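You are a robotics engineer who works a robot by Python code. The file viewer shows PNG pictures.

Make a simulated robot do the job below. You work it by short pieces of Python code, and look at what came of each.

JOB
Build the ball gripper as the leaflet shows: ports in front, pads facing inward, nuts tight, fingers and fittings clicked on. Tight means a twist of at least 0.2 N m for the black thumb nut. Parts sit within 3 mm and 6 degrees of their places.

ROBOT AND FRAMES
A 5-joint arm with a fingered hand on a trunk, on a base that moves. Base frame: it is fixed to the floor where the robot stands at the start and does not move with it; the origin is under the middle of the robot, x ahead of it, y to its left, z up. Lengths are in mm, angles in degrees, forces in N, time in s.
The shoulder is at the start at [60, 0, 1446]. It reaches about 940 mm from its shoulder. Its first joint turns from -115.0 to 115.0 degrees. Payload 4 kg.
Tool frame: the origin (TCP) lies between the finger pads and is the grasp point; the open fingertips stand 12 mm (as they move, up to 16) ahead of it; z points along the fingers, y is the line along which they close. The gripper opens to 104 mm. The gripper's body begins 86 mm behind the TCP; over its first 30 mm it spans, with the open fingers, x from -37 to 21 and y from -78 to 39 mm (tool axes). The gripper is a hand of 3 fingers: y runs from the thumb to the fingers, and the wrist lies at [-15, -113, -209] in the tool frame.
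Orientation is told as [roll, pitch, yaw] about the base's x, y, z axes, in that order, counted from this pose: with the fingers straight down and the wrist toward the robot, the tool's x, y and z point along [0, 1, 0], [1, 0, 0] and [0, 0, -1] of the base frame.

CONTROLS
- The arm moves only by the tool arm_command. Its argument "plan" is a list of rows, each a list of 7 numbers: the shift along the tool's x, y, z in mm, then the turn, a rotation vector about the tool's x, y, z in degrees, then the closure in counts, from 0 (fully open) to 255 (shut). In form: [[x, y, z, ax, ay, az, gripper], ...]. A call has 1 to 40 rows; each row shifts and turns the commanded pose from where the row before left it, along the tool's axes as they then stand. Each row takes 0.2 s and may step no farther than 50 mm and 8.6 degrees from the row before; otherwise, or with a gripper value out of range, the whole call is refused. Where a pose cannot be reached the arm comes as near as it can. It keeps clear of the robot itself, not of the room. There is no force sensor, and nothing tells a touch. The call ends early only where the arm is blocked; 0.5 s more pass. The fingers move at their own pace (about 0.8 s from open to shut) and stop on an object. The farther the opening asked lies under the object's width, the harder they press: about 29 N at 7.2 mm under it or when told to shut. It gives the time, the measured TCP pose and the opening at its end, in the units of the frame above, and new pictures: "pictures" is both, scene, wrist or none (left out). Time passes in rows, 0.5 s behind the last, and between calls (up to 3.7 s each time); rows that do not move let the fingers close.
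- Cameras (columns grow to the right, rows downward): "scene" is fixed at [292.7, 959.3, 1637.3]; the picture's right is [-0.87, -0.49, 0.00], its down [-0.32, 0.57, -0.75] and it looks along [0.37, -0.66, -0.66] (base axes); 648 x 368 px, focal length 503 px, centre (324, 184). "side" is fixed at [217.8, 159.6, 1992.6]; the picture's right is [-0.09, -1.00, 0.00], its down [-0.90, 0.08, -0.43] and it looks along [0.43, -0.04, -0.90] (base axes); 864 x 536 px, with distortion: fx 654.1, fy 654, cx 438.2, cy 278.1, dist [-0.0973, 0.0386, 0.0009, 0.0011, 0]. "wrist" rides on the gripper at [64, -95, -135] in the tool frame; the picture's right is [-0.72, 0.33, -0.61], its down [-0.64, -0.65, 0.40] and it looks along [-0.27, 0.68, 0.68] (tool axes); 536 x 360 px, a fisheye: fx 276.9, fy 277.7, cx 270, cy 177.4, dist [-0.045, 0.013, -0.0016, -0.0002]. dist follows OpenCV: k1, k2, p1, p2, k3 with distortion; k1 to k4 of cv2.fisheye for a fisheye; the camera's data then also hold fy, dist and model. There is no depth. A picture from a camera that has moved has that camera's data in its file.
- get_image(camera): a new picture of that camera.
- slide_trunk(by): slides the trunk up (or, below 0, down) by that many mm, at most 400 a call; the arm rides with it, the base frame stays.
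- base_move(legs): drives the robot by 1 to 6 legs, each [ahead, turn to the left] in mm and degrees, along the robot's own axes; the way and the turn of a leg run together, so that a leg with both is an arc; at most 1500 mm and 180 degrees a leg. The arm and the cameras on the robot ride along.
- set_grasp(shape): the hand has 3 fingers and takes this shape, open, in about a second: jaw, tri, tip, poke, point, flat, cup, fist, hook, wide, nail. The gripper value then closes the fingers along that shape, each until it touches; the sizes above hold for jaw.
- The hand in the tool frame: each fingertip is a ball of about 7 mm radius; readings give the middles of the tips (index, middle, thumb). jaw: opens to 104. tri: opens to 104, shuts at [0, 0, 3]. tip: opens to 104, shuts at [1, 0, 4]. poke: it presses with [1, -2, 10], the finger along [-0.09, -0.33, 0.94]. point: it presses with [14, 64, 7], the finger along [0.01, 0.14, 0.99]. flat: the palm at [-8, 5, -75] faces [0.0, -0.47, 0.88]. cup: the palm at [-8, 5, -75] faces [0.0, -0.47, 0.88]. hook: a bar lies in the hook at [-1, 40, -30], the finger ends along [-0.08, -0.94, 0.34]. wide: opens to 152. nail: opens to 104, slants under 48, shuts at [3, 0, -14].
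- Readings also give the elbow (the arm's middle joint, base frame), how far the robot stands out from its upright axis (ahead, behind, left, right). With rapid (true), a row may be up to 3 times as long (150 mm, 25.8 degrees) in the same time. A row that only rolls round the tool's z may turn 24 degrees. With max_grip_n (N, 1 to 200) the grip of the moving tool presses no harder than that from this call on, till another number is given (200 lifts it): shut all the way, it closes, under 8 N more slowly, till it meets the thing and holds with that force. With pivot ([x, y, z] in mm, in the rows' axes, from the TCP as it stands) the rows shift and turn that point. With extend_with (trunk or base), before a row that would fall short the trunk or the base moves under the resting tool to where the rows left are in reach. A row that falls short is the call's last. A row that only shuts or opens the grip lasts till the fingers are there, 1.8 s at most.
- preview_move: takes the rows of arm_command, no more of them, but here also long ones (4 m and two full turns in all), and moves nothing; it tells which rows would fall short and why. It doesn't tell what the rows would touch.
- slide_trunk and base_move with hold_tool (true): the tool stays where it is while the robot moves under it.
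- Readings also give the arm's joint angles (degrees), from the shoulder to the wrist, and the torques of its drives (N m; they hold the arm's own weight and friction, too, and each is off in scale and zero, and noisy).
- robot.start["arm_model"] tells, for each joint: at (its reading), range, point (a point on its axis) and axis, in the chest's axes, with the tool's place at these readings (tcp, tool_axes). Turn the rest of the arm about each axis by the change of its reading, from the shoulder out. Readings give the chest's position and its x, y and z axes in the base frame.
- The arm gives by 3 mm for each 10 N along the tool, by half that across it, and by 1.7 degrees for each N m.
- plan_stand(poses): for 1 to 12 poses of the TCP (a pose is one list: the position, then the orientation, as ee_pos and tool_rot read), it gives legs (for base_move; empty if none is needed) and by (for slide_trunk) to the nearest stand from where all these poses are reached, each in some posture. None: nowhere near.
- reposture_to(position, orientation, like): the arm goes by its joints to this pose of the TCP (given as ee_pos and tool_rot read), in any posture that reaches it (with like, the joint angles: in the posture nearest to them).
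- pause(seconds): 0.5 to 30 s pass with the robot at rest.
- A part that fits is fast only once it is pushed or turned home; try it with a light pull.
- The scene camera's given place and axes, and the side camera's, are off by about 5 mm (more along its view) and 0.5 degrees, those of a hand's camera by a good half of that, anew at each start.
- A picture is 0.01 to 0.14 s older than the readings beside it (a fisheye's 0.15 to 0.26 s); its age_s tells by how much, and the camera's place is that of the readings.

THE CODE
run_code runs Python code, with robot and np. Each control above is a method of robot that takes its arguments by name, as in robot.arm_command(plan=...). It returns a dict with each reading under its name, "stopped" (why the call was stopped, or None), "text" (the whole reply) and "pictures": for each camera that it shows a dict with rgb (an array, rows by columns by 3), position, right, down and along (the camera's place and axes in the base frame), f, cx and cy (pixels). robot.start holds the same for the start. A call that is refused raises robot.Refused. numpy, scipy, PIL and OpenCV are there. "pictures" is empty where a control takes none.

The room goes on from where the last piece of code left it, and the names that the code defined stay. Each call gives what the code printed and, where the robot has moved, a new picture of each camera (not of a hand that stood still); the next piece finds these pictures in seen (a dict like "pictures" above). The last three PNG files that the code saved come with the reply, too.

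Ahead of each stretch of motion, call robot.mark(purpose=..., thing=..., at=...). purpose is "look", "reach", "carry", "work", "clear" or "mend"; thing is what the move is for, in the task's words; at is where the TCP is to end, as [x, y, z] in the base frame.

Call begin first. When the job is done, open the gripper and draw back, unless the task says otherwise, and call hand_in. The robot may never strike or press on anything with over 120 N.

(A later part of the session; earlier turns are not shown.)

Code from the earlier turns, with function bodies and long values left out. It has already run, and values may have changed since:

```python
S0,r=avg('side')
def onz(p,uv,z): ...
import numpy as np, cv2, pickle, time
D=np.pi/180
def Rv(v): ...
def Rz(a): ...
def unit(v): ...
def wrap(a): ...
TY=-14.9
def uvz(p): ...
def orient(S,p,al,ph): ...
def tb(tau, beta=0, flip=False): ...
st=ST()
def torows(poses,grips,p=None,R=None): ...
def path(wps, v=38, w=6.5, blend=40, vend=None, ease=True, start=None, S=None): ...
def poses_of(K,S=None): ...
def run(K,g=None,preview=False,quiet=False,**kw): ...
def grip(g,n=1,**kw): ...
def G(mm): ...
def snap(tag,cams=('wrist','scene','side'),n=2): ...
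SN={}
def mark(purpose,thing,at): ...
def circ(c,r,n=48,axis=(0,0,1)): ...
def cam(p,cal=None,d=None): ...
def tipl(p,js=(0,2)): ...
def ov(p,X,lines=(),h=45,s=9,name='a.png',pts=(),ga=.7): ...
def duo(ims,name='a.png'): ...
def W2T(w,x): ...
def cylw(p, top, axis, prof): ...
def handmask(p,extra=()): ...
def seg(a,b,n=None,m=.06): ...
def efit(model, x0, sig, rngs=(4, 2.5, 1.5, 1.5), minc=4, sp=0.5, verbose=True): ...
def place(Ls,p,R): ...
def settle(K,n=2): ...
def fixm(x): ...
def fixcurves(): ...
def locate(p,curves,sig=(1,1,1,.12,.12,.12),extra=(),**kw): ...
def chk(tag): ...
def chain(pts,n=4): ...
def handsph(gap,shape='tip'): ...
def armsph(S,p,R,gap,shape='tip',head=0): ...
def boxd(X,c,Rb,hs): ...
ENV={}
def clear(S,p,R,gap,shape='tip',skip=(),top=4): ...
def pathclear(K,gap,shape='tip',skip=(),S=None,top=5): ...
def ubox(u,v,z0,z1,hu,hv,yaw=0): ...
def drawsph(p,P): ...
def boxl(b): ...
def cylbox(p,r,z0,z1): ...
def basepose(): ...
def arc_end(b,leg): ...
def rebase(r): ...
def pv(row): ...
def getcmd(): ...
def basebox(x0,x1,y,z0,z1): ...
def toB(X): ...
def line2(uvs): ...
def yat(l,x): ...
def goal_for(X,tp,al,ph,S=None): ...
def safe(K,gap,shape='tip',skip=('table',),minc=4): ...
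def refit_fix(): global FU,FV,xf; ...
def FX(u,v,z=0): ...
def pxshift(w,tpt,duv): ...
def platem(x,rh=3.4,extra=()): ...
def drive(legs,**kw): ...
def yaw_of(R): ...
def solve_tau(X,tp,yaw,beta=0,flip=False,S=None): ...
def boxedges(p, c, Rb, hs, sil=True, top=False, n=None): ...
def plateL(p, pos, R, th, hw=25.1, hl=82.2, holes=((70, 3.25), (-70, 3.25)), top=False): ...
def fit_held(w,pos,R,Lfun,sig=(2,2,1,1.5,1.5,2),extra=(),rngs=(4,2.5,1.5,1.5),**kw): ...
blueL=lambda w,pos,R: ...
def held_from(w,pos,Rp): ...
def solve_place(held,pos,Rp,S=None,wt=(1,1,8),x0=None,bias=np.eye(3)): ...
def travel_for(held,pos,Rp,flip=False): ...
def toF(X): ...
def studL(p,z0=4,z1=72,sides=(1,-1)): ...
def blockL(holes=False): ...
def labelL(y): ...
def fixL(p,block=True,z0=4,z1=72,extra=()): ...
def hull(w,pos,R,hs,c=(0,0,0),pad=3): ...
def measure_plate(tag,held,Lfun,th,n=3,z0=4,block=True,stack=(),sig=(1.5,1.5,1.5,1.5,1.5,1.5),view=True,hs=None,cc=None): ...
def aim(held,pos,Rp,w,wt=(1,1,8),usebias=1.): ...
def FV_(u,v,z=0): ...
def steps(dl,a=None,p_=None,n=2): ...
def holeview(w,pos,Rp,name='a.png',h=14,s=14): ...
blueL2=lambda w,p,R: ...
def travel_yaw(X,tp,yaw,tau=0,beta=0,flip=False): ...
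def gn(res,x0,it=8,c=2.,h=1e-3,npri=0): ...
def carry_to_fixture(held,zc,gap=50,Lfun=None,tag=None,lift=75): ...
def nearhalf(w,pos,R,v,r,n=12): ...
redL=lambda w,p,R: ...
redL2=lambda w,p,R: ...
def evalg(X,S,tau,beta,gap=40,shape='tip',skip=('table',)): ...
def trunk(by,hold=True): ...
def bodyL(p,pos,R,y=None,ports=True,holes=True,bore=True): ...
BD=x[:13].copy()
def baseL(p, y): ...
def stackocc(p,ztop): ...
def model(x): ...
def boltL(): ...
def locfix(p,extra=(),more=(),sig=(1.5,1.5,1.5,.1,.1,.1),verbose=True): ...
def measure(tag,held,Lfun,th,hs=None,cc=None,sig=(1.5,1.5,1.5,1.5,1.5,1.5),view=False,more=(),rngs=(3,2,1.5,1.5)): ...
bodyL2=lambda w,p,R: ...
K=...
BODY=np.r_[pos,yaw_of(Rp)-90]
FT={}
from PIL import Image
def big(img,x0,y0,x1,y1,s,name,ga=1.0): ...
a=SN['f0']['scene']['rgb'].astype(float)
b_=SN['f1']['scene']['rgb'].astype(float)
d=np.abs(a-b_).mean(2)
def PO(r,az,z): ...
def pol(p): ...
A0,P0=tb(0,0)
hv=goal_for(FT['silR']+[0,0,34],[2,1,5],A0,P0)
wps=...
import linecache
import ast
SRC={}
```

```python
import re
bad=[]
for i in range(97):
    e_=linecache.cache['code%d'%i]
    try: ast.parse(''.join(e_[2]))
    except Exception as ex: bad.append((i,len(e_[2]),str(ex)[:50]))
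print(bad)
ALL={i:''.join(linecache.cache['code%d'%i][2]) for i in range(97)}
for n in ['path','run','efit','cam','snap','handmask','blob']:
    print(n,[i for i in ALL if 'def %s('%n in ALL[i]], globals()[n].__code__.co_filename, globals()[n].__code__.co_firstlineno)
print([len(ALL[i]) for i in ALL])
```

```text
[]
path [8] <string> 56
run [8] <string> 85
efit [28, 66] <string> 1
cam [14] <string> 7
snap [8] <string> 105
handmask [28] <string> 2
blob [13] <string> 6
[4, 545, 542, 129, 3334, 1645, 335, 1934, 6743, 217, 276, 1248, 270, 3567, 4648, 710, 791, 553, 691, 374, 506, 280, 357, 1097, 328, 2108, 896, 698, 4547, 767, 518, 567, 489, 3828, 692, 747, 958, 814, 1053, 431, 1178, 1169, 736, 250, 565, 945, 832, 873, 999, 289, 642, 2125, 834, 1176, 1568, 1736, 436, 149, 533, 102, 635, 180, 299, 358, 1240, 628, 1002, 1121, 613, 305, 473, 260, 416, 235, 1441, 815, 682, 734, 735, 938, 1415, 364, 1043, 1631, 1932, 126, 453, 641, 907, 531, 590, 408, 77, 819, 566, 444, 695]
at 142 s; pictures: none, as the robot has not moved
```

```python
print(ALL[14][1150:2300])
wps=[(PO(300,-78,990),A0,-10),(PO(222,-45,975),A0,P0),(PO(222,-18,955),A0,P0),(PO(400,6,905),A0,P0),(hv,A0,P0)]
K=settle(path(wps,v=45,w=7.8,blend=60))
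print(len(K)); print(np.array([pol(k) for k in K]).round())
ok=safe(K,40)
r=run(K,g=G(36),preview=True)
```

```text
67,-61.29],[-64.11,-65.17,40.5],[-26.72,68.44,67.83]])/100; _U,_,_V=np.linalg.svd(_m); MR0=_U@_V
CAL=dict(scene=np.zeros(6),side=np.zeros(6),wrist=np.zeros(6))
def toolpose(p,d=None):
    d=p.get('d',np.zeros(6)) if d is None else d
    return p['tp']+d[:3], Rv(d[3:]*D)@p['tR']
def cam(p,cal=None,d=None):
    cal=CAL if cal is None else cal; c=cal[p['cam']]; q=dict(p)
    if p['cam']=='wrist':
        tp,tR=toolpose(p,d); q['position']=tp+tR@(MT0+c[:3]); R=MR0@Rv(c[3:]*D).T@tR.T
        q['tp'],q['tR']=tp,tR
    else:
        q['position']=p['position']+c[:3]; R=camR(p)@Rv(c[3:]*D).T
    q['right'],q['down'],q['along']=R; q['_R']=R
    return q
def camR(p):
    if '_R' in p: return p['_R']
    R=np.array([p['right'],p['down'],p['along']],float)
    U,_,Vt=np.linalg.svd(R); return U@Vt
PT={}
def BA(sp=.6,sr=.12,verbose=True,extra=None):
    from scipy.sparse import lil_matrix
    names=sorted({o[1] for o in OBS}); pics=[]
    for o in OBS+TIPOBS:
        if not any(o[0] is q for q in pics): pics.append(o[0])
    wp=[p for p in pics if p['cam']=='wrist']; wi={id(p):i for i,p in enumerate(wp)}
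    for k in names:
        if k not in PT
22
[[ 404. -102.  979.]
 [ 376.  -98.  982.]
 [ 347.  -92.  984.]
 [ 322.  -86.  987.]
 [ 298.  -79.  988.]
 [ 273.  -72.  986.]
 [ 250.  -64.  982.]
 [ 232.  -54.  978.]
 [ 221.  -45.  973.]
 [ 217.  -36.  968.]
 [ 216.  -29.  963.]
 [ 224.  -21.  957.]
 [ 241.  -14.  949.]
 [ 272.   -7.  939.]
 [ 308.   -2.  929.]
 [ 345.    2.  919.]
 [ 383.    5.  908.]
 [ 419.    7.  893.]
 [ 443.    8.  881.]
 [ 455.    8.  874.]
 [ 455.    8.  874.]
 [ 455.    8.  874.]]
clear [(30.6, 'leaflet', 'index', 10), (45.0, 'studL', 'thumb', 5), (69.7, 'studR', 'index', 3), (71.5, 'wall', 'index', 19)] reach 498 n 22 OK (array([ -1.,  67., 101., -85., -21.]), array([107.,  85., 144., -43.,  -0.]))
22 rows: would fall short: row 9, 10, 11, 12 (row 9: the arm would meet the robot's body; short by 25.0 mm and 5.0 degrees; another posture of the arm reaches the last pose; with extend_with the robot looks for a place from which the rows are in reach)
at 144 s; pictures: scene, wrist, side
```

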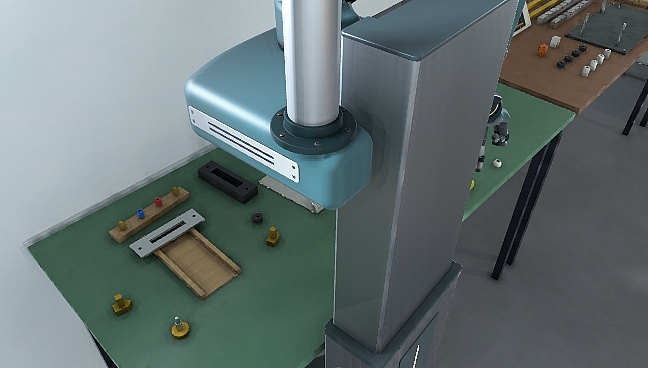

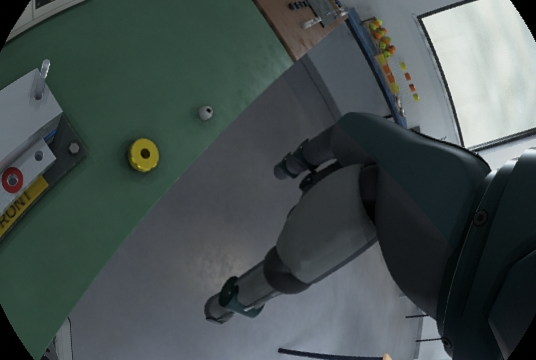

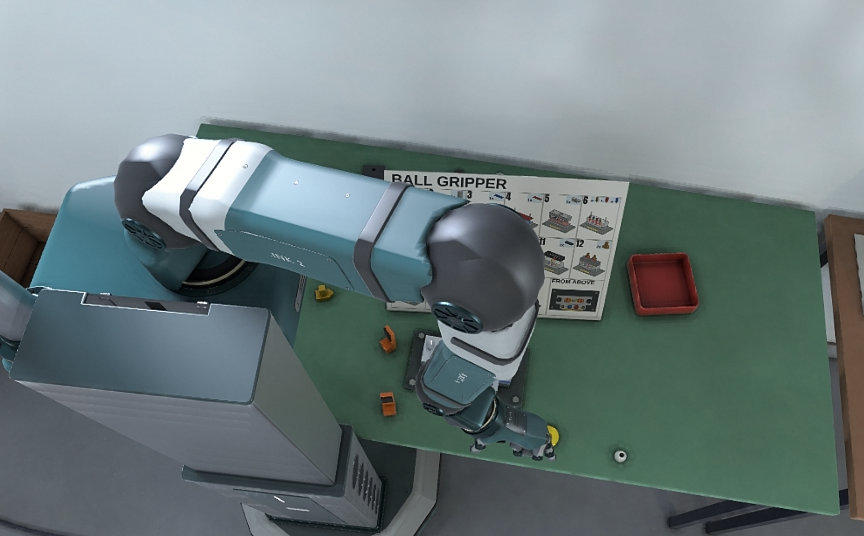

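```python
def short_rows(K):
    P=poses_of(K); rows=torows(P,[st.g]*len(P)); t=robot.preview_move(plan=rows)['text'].split('\n')[0]
    m=re.search(r'would fall short: row ([\d, ]+)',t)
    return [int(x)-1 for x in re.findall(r'\d+',m.group(1))] if m else [], t
rs=np.arange(280,179,-10)
for al in (37,45):
  for z in (915,965):
    out=[]
    for az in (-72,-58,-45,-32,-20):
        K=np.array([np.r_[PO(r_,az,z),al,0] for r_ in rs]); b_,t=short_rows(K)
        rmin=rs[min(b_)-1] if b_ else rs[-1]
        o,I=clear(st.S,K[0][:3],orient(st.S,K[0][:3],al,0)[0],20)
        rmax=max([r_ for r_ in range(180,420,5) if [x for x in clear(st.S,PO(r_,az,z),orient(st.S,PO(r_,az,z),al,0)[0],20,top=20)[0] if x[1]=='leaflet'][0][0]>12 and r_<(330 if az>-50 else 420)])
        out.append((az,int(rmin),rmax))
    print(al,z,out)
print(t)
```

```text
37 915 [(-72, 180, 415), (-58, 180, 415), (-45, 180, 285), (-32, 180, 225), (-20, 180, 245)]
37 965 [(-72, 180, 415), (-58, 180, 415), (-45, 180, 325), (-32, 180, 260), (-20, 180, 260)]
45 915 [(-72, 180, 415), (-58, 180, 415), (-45, 180, 285), (-32, 180, 225), (-20, 180, 250)]
45 965 [(-72, 180, 415), (-58, 180, 415), (-45, 180, 325), (-32, 180, 260), (-20, 180, 270)]
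would fall short: row 1, 2, 3, 4, 5, 6, 7, 8, 9, 10, 11 (row 1: the arm can't take that pose from this posture; short by 453.0 mm and 64.0 degrees; another posture of the arm reaches the last pose; with extend_with the robot looks for a place from which the rows are in reach)
at 154 s; pictures: scene, wrist, side
```

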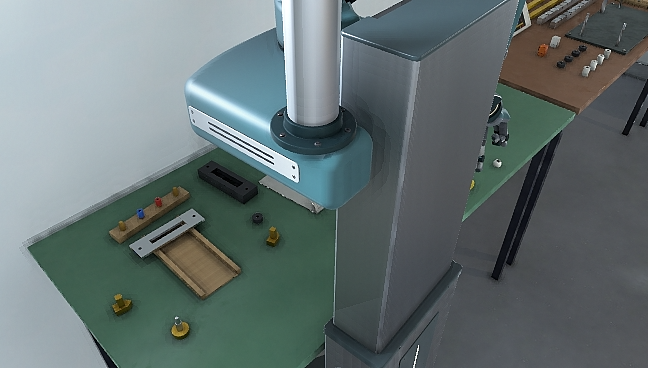

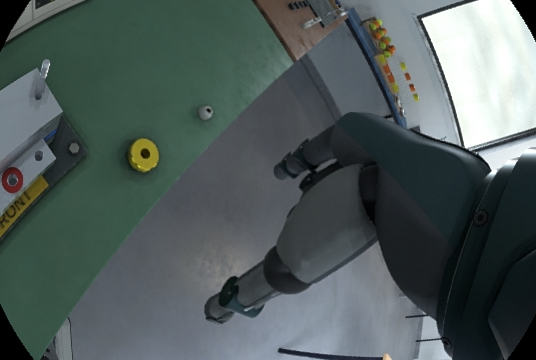

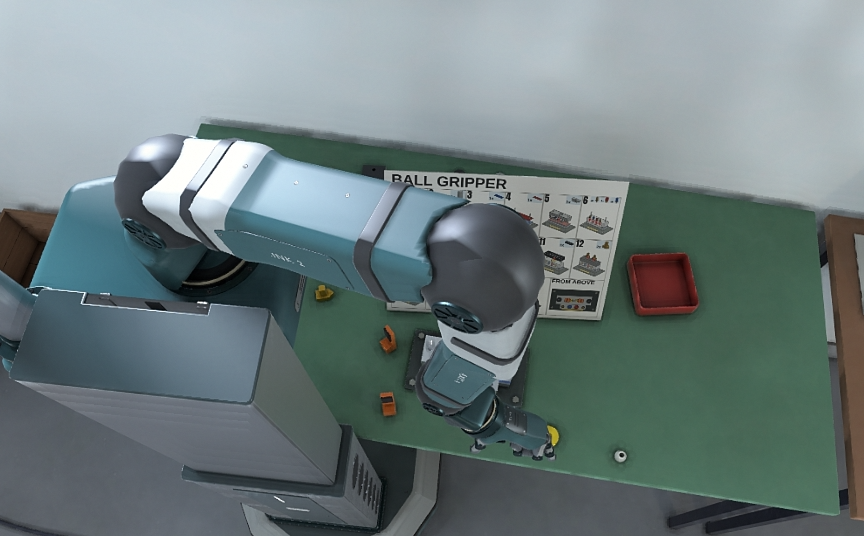

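```python
for r_,z,al in ((245,975,37),(230,965,45),(215,945,37),(215,945,45),(240,985,48)):
    wps=[(PO(300,-78,985),A0,-10),(PO(r_+5,-50,z),al,P0),(PO(r_,-32,z),al,P0),(PO(r_+8,-15,z-5),al,P0),(PO(400,6,905),A0,P0),(hv,A0,P0)]
    K=settle(path(wps,v=45,w=7.8,blend=60)); print(r_,z,al,pathclear(K,40,'tip',('table',))[0][:2],short_rows(K)[1][:130])
```

```text
245 975 37 [(14.0, 'leaflet', 'index', 11), (40.8, 'studL', 'thumb', 5)] would fall short: row 10, 11, 12 (row 10: the arm would meet the robot's body; short by 29.0 mm and 7.0 degrees; another posture o
230 965 45 [(22.6, 'leaflet', 'index', 10), (36.7, 'studL', 'thumb', 5)] every row is in reach
215 945 37 [(24.4, 'leaflet', 'index', 11), (34.6, 'studL', 'thumb', 5)] every row is in reach
215 945 45 [(25.2, 'leaflet', 'index', 11), (33.5, 'studL', 'thumb', 5)] every row is in reach
240 985 48 [(22.5, 'leaflet', 'index', 11), (42.0, 'studL', 'thumb', 5)] would fall short: row 9, 10, 11, 12, 13 (row 9: the arm would meet the robot's body; short by 13.0 mm and 3.0 degrees; another pos
at 158 s; pictures: scene, wrist, side
```

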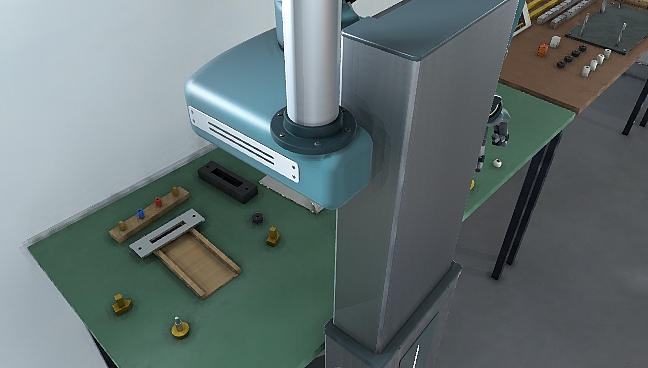

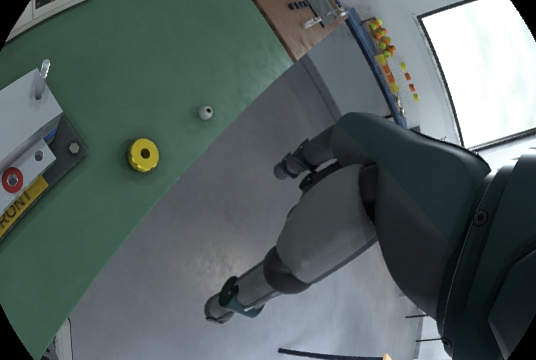

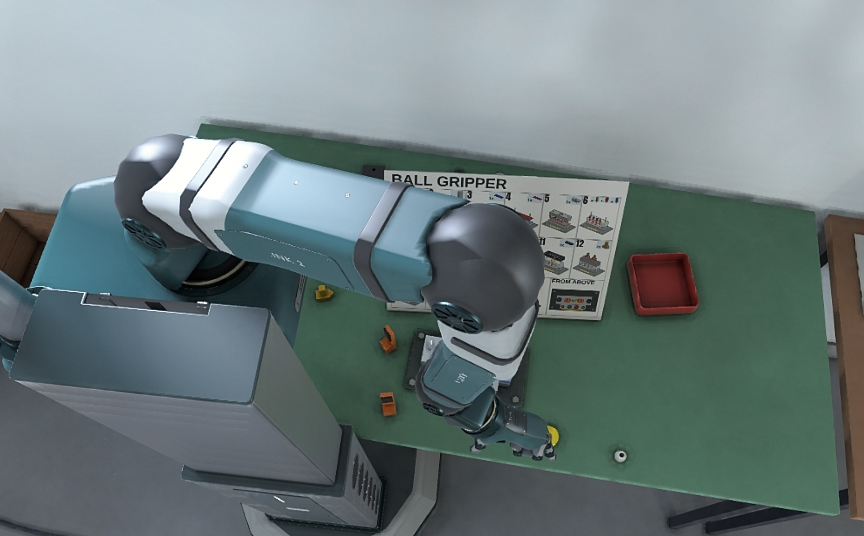

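```python
wps=[(PO(300,-78,985),A0,-10),(PO(222,-50,945),38,P0),(PO(213,-32,938),38,P0),(PO(223,-15,933),38,P0),(PO(400,6,900),A0,P0),(hv,A0,P0)]
K=settle(path(wps,v=45,w=7.8,blend=60))
ok=safe(K,50); b_,t=short_rows(K); print(t)
if ok and not b_:
    mark('reach','right silencer fitting',FT['silR']+[0,0,-3])
    run(K,g=np.minimum(np.linspace(0,2.5,len(K)),1)*G(36))
    s=snap('f2',n=3); w=cam(s['wrist']); c=cam(s['scene'])
    SIL=[(0,4),(22,6)]
    X=FT['silR']
    duo([ov(w,X,cylw(w,X,[0,0,-1],SIL)+tipl(w),h=45,s=9,name=None),ov(c,X+[0,0,10],cylw(c,X,[0,0,-1],SIL)+tipl(c),h=27,s=15,name=None)])
    big(s['wrist']['rgb'],0,0,536,360,3,'b.png',.75)
```

```text
clear [(18.0, 'leaflet', 'index', 10), (33.5, 'studL', 'thumb', 5), (57.3, 'f1', 'thumb', 8), (63.9, 'studR', 'index', 3)] reach 498 n 22 OK (array([ -1.,  67., 101., -87., -21.]), array([107.,  91., 141., -43.,  -0.]))
every row is in reach
t 164.8 stop=None p [1049.5  337.   873.4] uvz [927.56 595.53 873.4 ] err(uvz) [ 1.9  -0.88 -1.04] erot [-0.12  0.19 -0.13] gap 35.0
   al,ph,psi,off [36.8  -0.11 -9.06 -0.04] S [ 476.69  534.44 1444.79] head -10.3 q [ -1.2  84.7 101.3 -42.9  -0.1] tq [ -0.6  -16.18  -1.43  -0.67   0.05] tips [[-0.2, 24.5, 4.2], [-8.6, -4.6, -47.3], [-0.4, -25.8, 3.4]]
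at 165 s; pictures: scene, wrist, side, a.png, b.png
```

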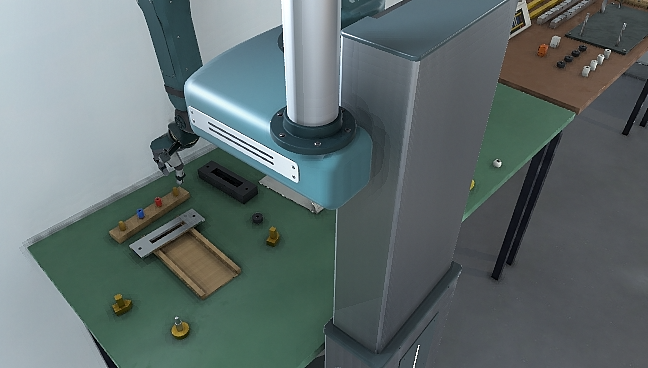

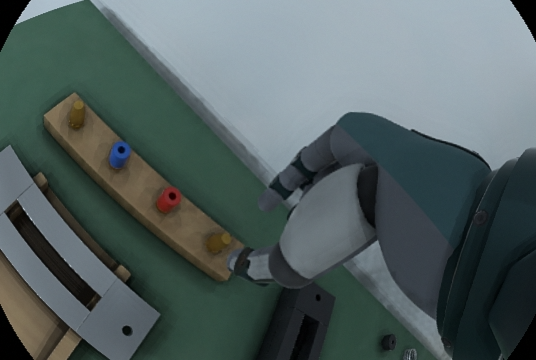

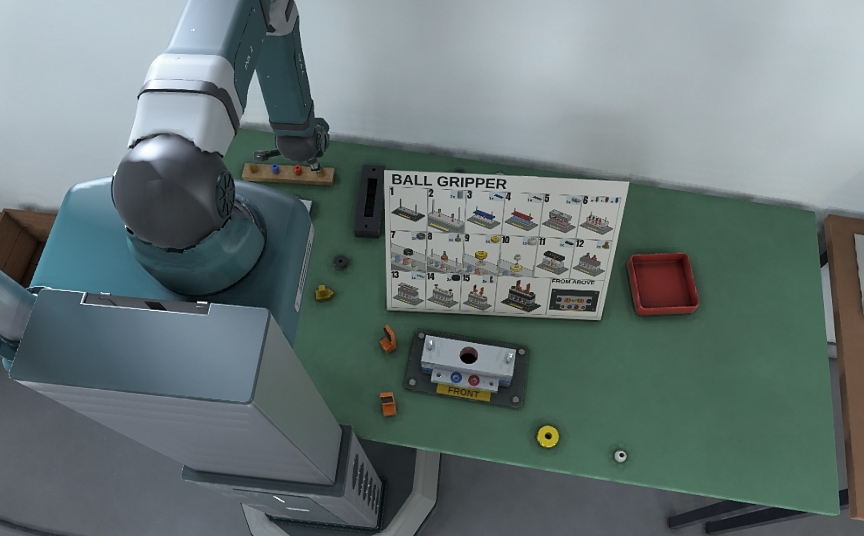

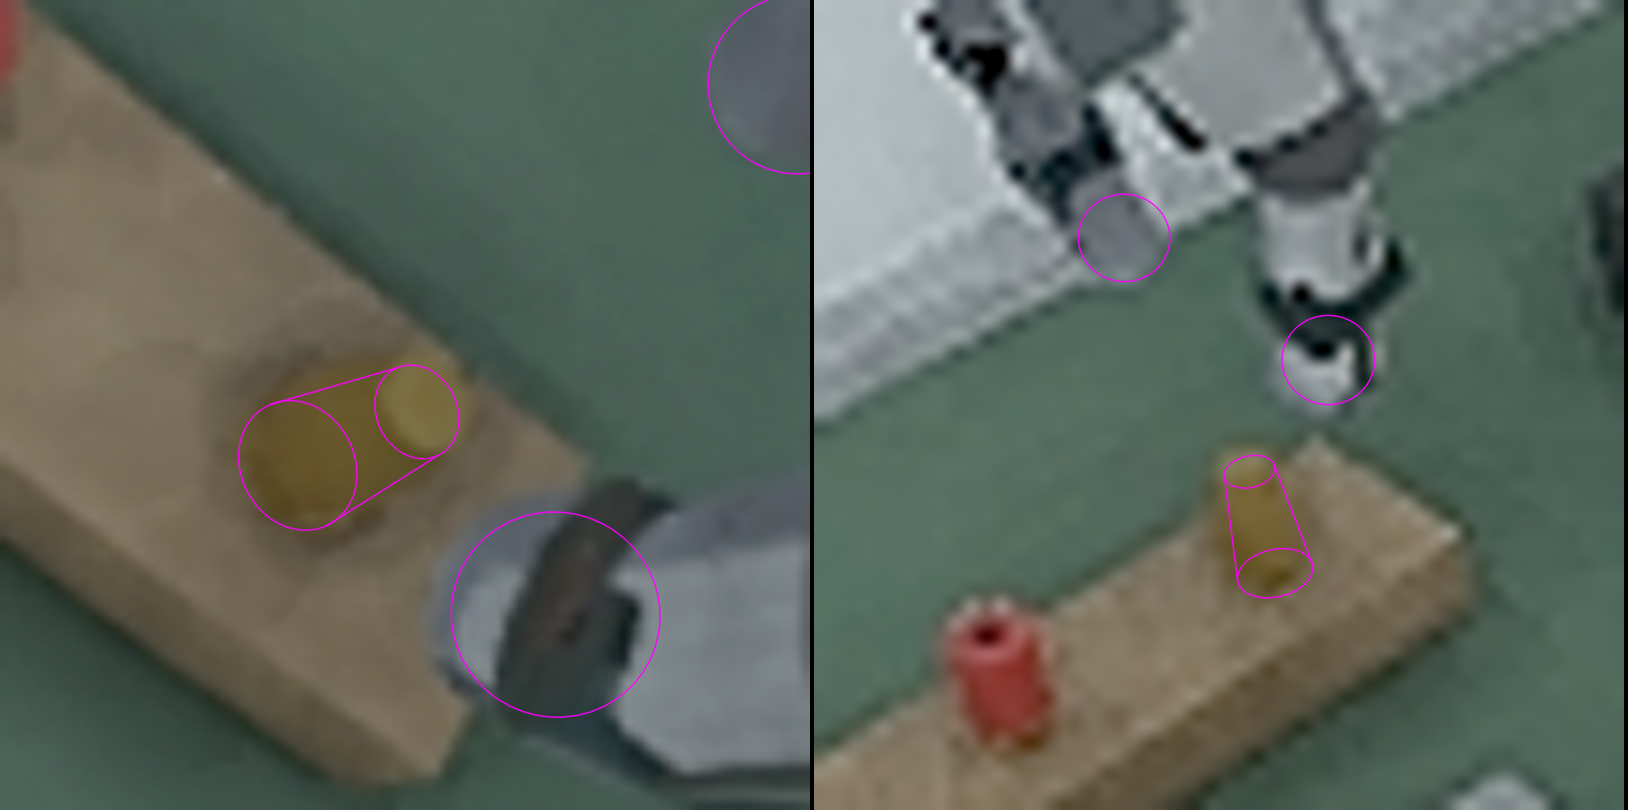

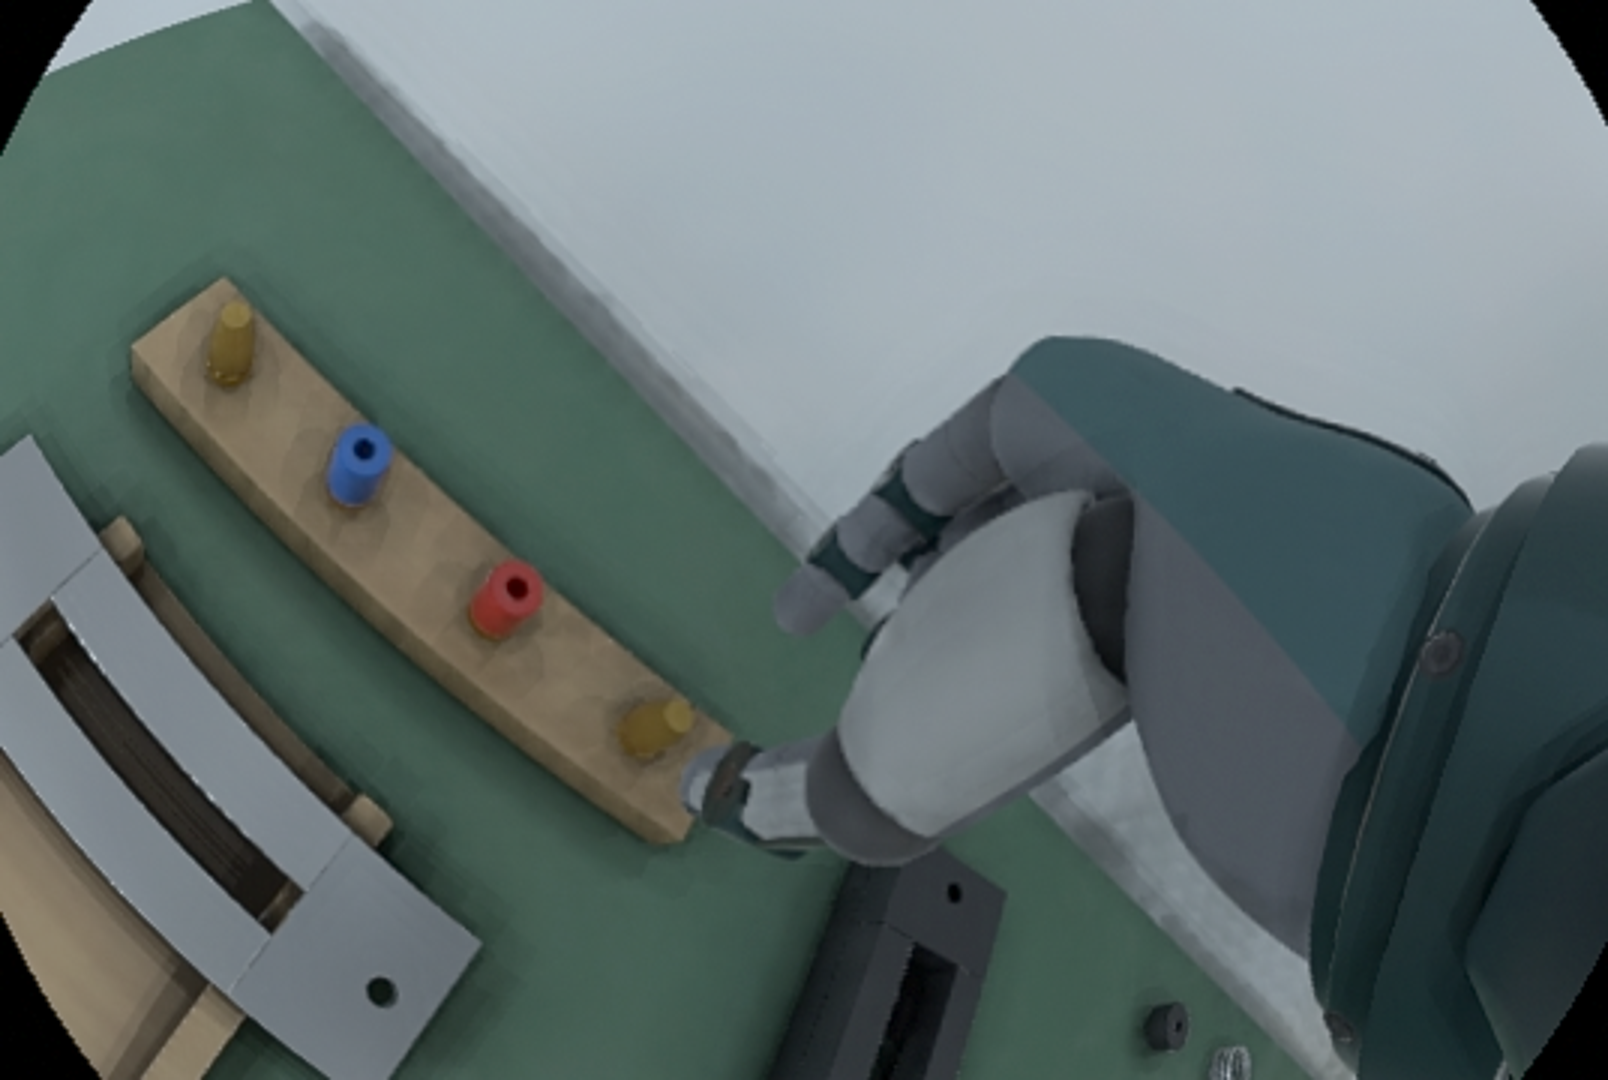

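```python
s=snap('f2',n=6); w=cam(s['wrist']); c=cam(s['scene'])
duo([ov(w,FT[k]+[0,0,-10],[],h=22,s=9,name=None,ga=.6) for k in FT],'a.png')
duo([ov(c,FT[k]+[0,0,-10],[],h=11,s=18,name=None,ga=.6) for k in FT],'b.png')
big(s['wrist']['rgb'],370,325,430,360,22,'c.png',.7)
```

```text
at 165 s; pictures: a.png, b.png, c.png
```

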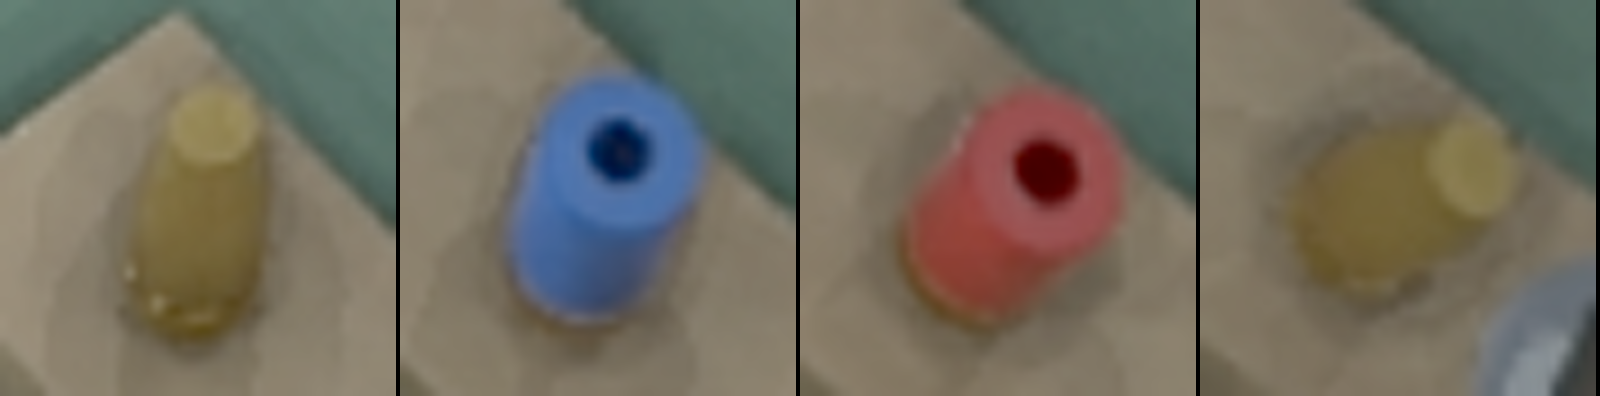

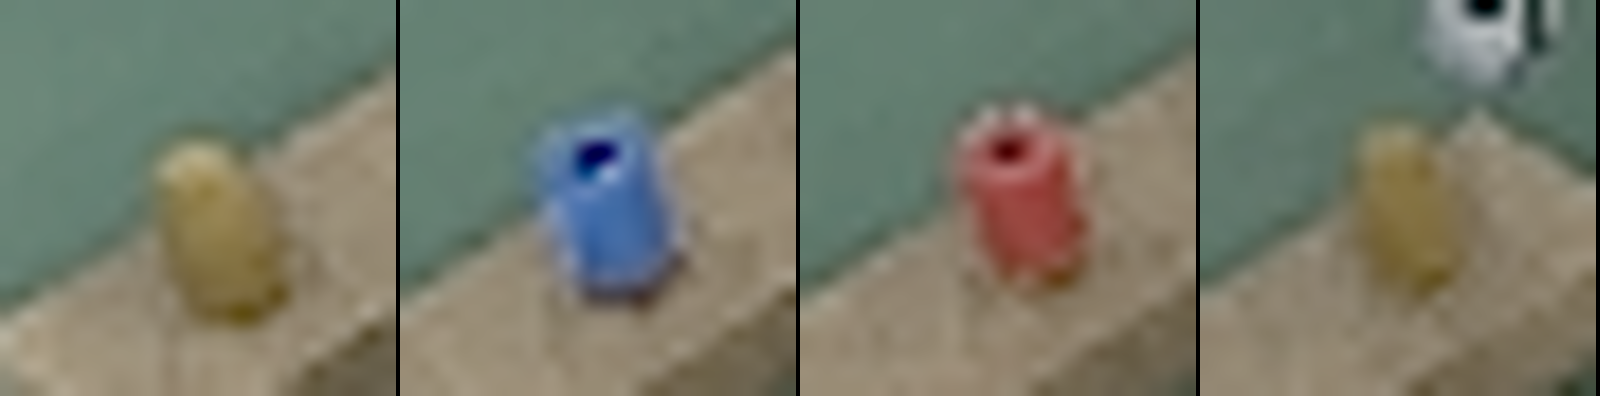

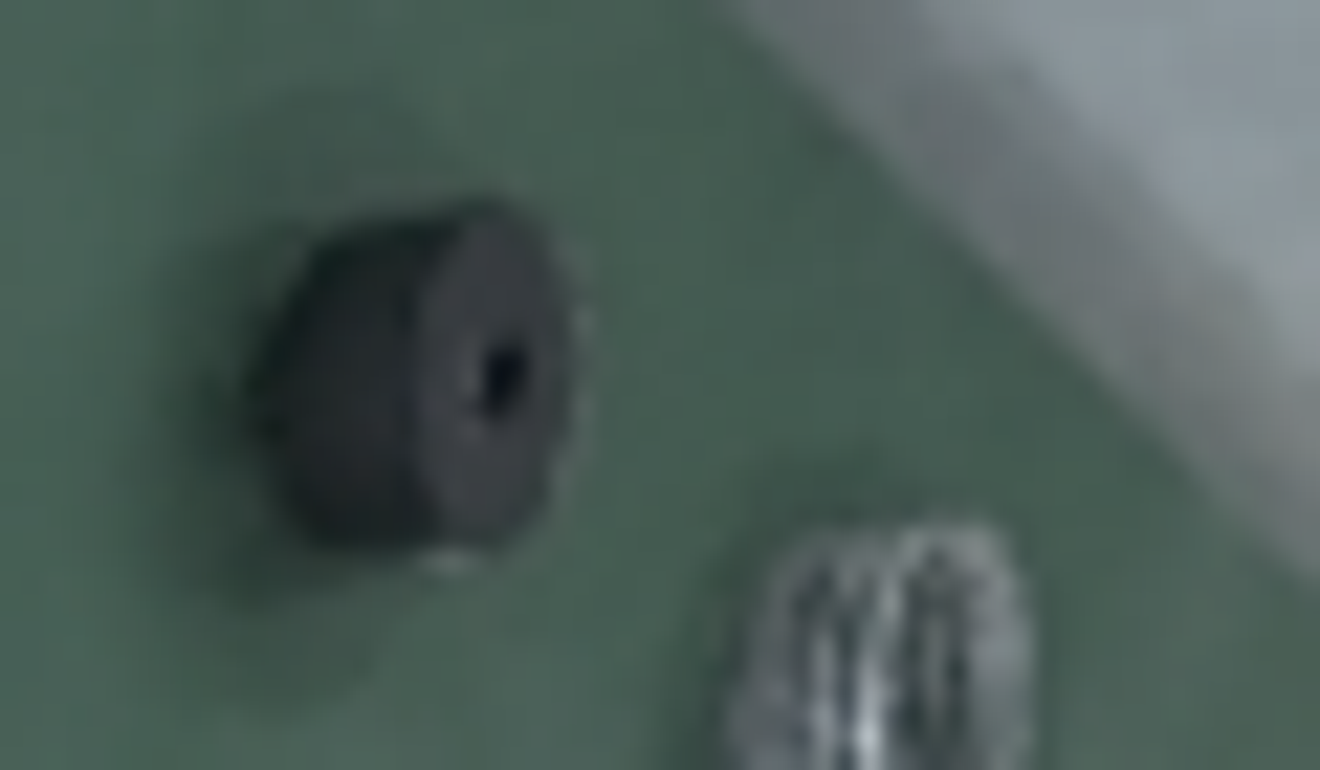

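```python
def fitL(p,top,axis,kind,stem=False):
    a=unit(axis); top=np.array(top,float); n=unit(np.cross(a,top-p['position']))
    pr={'sil':[(0,4),(10,6),(19,6)],'col':[(0,7),(17,7)]}[kind]
    L=[circ(top,pr[0][1],28,axis=a)]+([circ(top,2.7,14,axis=a)] if kind=='col' else [])
    for sg in (1,-1):
        for (d0,r0),(d1,r1) in zip(pr[:-1],pr[1:]): L.append(seg(top+a*d0+sg*n*r0,top+a*d1+sg*n*r1,int((d1-d0)/1.2),m=.12))
    return L
KIND=dict(silL='sil',silR='sil',red='col',blue='col')
cS=cam(S0); ims=[]
FT2={}
for k in FT:
    x=efit(lambda x:[(p,fitL(p,FT[k]+x[:3]+(x[3:] if p is not w else 0),[0,0,-1],KIND[k]),None) for p in (w,c,cS)],np.zeros(6),[3,3,3,.7,.7,.7],rngs=(2,1.5,1.2),minc=2.5)
    FT2[k]=FT[k]+x[:3]; print(k,uvz(FT2[k]))
    ims.append(ov(w,FT[k]+[0,0,-10],cylw(w,FT2[k],[0,0,-1],[(0,4),(10,6),(19,6),(22,6.5)] if KIND[k]=='sil' else [(0,7),(17,7),(21,7)]),h=22,s=9,name=None,ga=.6))
duo(ims)
print('nut2',uvz(onz(w,[370+500/22-.5,325+378/22-.5],814)),'spring top',[uvz(onz(w,[370+965/22-.5,325+680/22-.5],z)) for z in (812,816,820)])
```

```text
efit [-0.14  0.13  1.73  0.13  0.6   0.08] sd [0.4  0.28 0.62 0.39 0.33 0.55] n 176 med|e| 0.30
silL [911.94 748.08 838.43]
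efit [-0.74  0.28  0.07 -0.13  0.09  0.49] sd [0.37 0.11 0.62 0.36 0.17 0.55] n 211 med|e| 0.15
blue [917.36 699.01 834.89]
efit [-0.28  0.08 -0.26 -0.   -0.09  0.58] sd [0.34 0.11 0.63 0.34 0.17 0.56] n 208 med|e| 0.16
red [922.72 648.87 834.28]
efit [ 0.54  0.24  1.83  0.34  0.22 -0.19] sd [0.34 0.29 0.67 0.34 0.3  0.57] n 170 med|e| 0.23
silR [926.9  598.87 837.27]
nut2 [977.82 303.45 814.  ] spring top [array([985.37, 212.71, 812.  ]), array([982.14, 221.51, 816.  ]), array([978.92, 230.32, 820.  ])]
at 165 s; pictures: a.png
```

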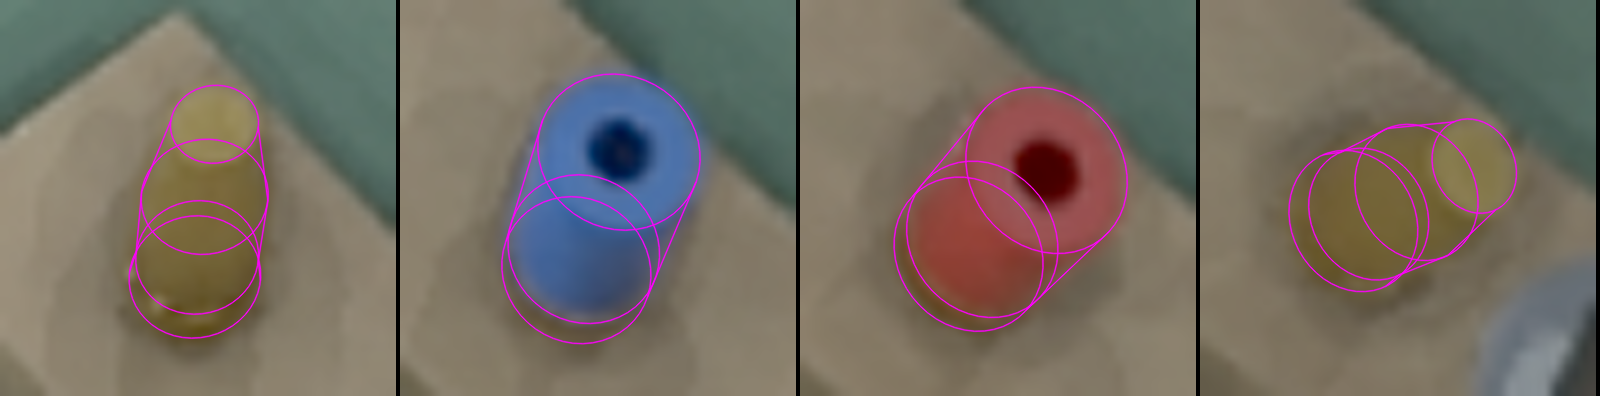

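```python
FT.update(FT2)
PC=np.array([2,1,5.])
X=FT['silR']+[0,0,-10]
e_=st.p-st.cp
gl=goal_for(X,PC,A0,P0)-e_*[.7,.7,0]
K=settle(path([(gl,A0,P0)],v=22))
if safe(K,30):
    run(K,g=G(30))
    s=snap('f3',n=3); w=cam(s['wrist']); c=cam(s['scene'])
    x=efit(lambda x:[(w,fitL(w,FT['silR']+x,[0,0,-1],'sil'),handmask(w))],np.zeros(3),[2,2,.3],rngs=(3,1.5,1.2),minc=2.5)
    top=FT['silR']+x; print('top in tool',W2T(w,top))
    SILP=[(0,4),(10,6),(19,6),(23,6.5)]; COLP=[(0,7),(17,7),(20.5,7)]
    duo([ov(w,X,cylw(w,top,[0,0,-1],SILP)+tipl(w),h=45,s=9,name=None),ov(c,X+[0,0,10],cylw(c,top,[0,0,-1],SILP)+tipl(c),h=27,s=15,name=None)])
```

```text
clear [(74.4, 'wall', 'index', 0), (106.8, 'leaflet', 'wrist', 1), (162.2, 'nut1', 'thumb', 3), (200.9, 'sl2', 'wrist', 3)] reach 527 n 6 OK (array([ -1.,  86.,  94., -43.,  -0.]), array([ -1.,  92., 100., -43.,  -0.]))
t 166.1 stop=None p [1047.9  338.5  833.2] uvz [925.63 596.57 833.2 ] err(uvz) [ 0.84 -0.83  0.93] erot [-0.01  0.1  -0.08] gap 30.0
   al,ph,psi,off [36.9  -0.04 -8.95  0.03] S [ 476.6   534.42 1444.8 ] head -10.3 q [ -1.4  91.5  94.4 -42.7   0. ] tq [ -0.48 -15.56  -1.7   -0.63   0.03] tips [[-0.8, 21.3, 4.4], [-8.6, -4.6, -47.3], [-0.3, -23.1, 3.4]]
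efit [ 0.81 -0.84  0.12] sd [0.26 0.21 0.29] n 30 med|e| 0.30
top in tool [ 1.46  2.43 -4.2 ]
at 166 s; pictures: scene, wrist, side, a.png
```

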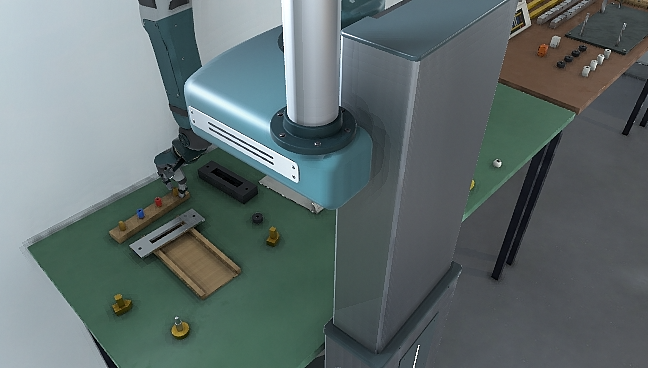

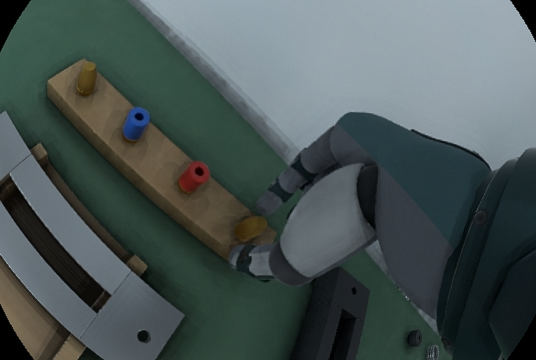

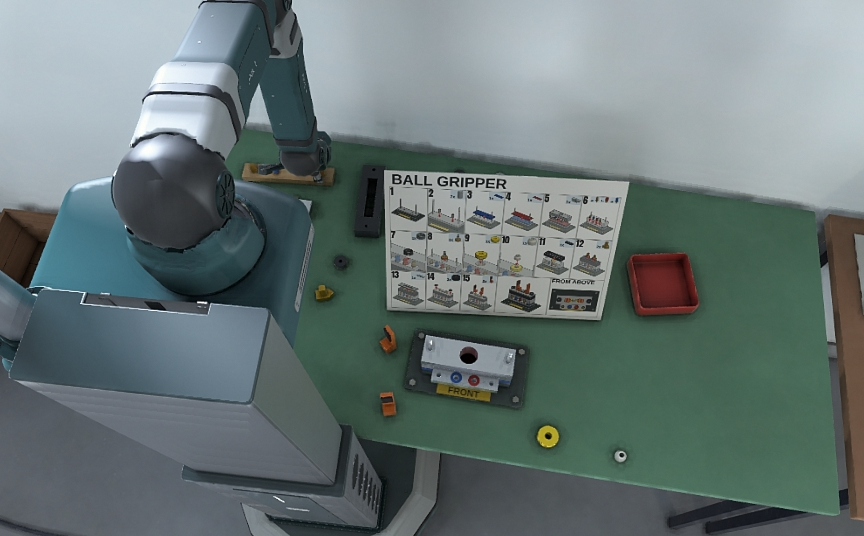

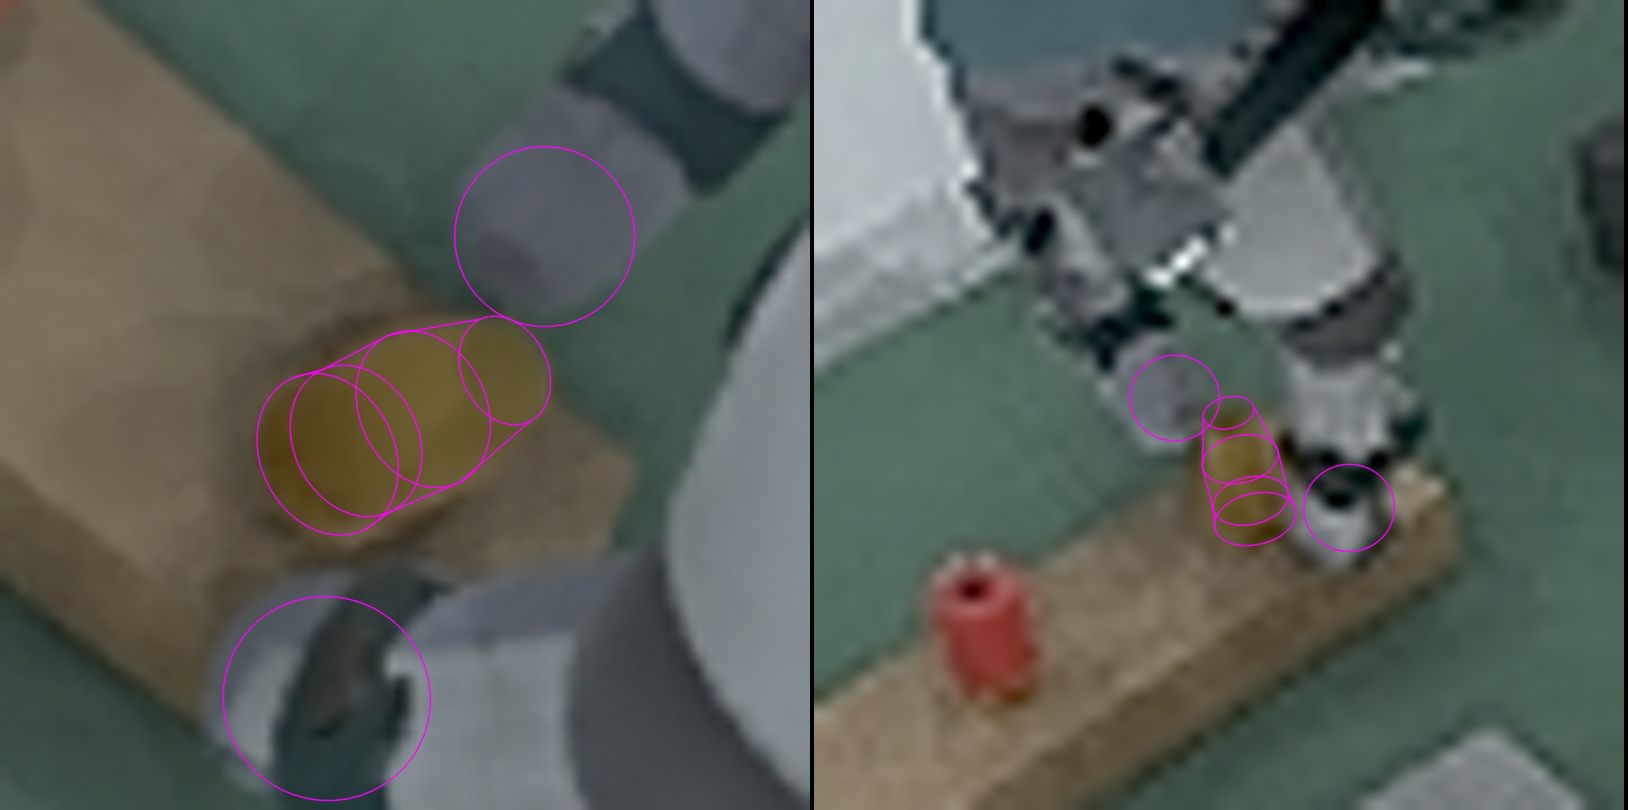

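```python
PORT={k:FX(-38.6,v+.65,26.1) for k,v in dict(silL=48,blue=16,red=-16,silR=-48).items()}
def bodyXY(u,v,z): return np.array(BODY[:3])+Rz(BODY[3])@np.array([u,v,z],float)
print(BD, [ (PORT[k]-bodyXY(-BD[4],v,-BD[1])).round(1) for k,v in dict(silL=BD[5],blue=BD[7],red=-BD[7],silR=-BD[5]).items()])
grip(255,max_grip_n=22)
s=snap('f4',('wrist',),n=3); w=cam(s['wrist'])
x=efit(lambda x:[(w,fitL(w,top+x[:3],Rv(np.r_[x[3:],0]*D)@[0,0,-1],'sil'),handmask(w))],np.zeros(5),[2,2,.3,3,3],rngs=(3,1.5,1.2),minc=2.5)
t_in=W2T(w,top+x[:3]); print('top in tool',t_in)
im1=ov(w,X,cylw(w,top+x[:3],Rv(np.r_[x[3:],0]*D)@[0,0,-1],SILP),h=45,s=9,name=None)
def to_port(gl,lift=45):
    r_,az,_=pol(gl); r0,az0,z0=pol(st.cp)
    wps=[(st.cp+[0,0,lift+25],A0,P0),(PO(223,-15,936),38,P0),(PO(213,-32,938),38,P0),(PO(212,-62,948),38,P0),(PO(max(r_-45,240),az-1.5,958),A0,P0),(gl+[0,0,28],A0,P0),(gl,A0,P0)]
    return settle(path(wps,v=40,w=7.8,blend=[25,60,60,45,40,20]))
gl=goal_for(PORT['silR']+[0,0,23+12+9],t_in,A0,P0)
K=to_port(gl); print(np.array([pol(k) for k in K]).round()); ok=safe(K,14); b_,t=short_rows(K); print(t)
duo([im1])
```

```text
[36.   20.72 50.34 60.05 38.08 47.97 16.35 16.01 10.29  4.17 24.94 82.    3.45] [array([ 0.1, -0. , -0. ]), array([ 0.1, -0. , -0. ]), array([ 0.1, -0. , -0. ]), array([ 0.1, -0.1, -0. ])]
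t 167.8 stop=None p [1047.9  338.4  833. ] uvz [925.65 596.47 833.  ] err(uvz) [ 0.87 -0.93  0.73] erot [-0.01  0.1  -0.08] gap 9.2
   al,ph,psi,off [36.9  -0.05 -8.97  0.04] S [ 476.6   534.42 1444.79] head -10.3 q [ -1.4  91.5  94.3 -42.7   0. ] tq [ -0.72 -16.36  -1.35  -0.62   0.07] tips [[0.3, 10.1, 2.7], [-8.9, -2.8, -52.2], [0.4, -9.9, 2.0]]
numpy/_core/fromnumeric.py:3860: RuntimeWarning: Mean of empty slice.
  return _methods._mean(a, axis=axis, dtype=dtype,
numpy/_core/_methods.py:144: RuntimeWarning: invalid value encountered in scalar divide
  ret = ret.dtype.type(ret / rcount)
efit [0. 0. 0. 0. 0.] sd [2.  2.  0.3 3.  3. ] n 0 med|e| nan
top in tool [ 1.56  2.41 -4.4 ]
[[453.   8. 850.]
 [452.   8. 885.]
 [424.   7. 906.]
 [389.   5. 911.]
 [353.   2. 916.]
 [319.  -1. 921.]
 [285.  -4. 926.]
 [253.  -9. 931.]
 [228. -16. 935.]
 [216. -23. 937.]
 [211. -31. 938.]
 [207. -38. 940.]
 [205. -46. 943.]
 [207. -53. 945.]
 [214. -61. 948.]
 [231. -69. 950.]
 [257. -76. 953.]
 [285. -82. 955.]
 [319. -85. 952.]
 [350. -85. 933.]
 [360. -84. 912.]
 [360. -84. 900.]
 [360. -84. 900.]
 [360. -84. 900.]]
clear [(11.3, 'stack', 'index', 21), (13.8, 'studL', 'index', 15), (22.4, 'studR', 'index', 21), (26.6, 'ledge', 'index', 21)] reach 513 n 24 OK (array([ -1.,  76.,  98., -89.,  -0.]), array([ 92.,  91., 140., -43.,   0.]))
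every row is in reach
at 168 s; pictures: scene, wrist, side, a.png
```

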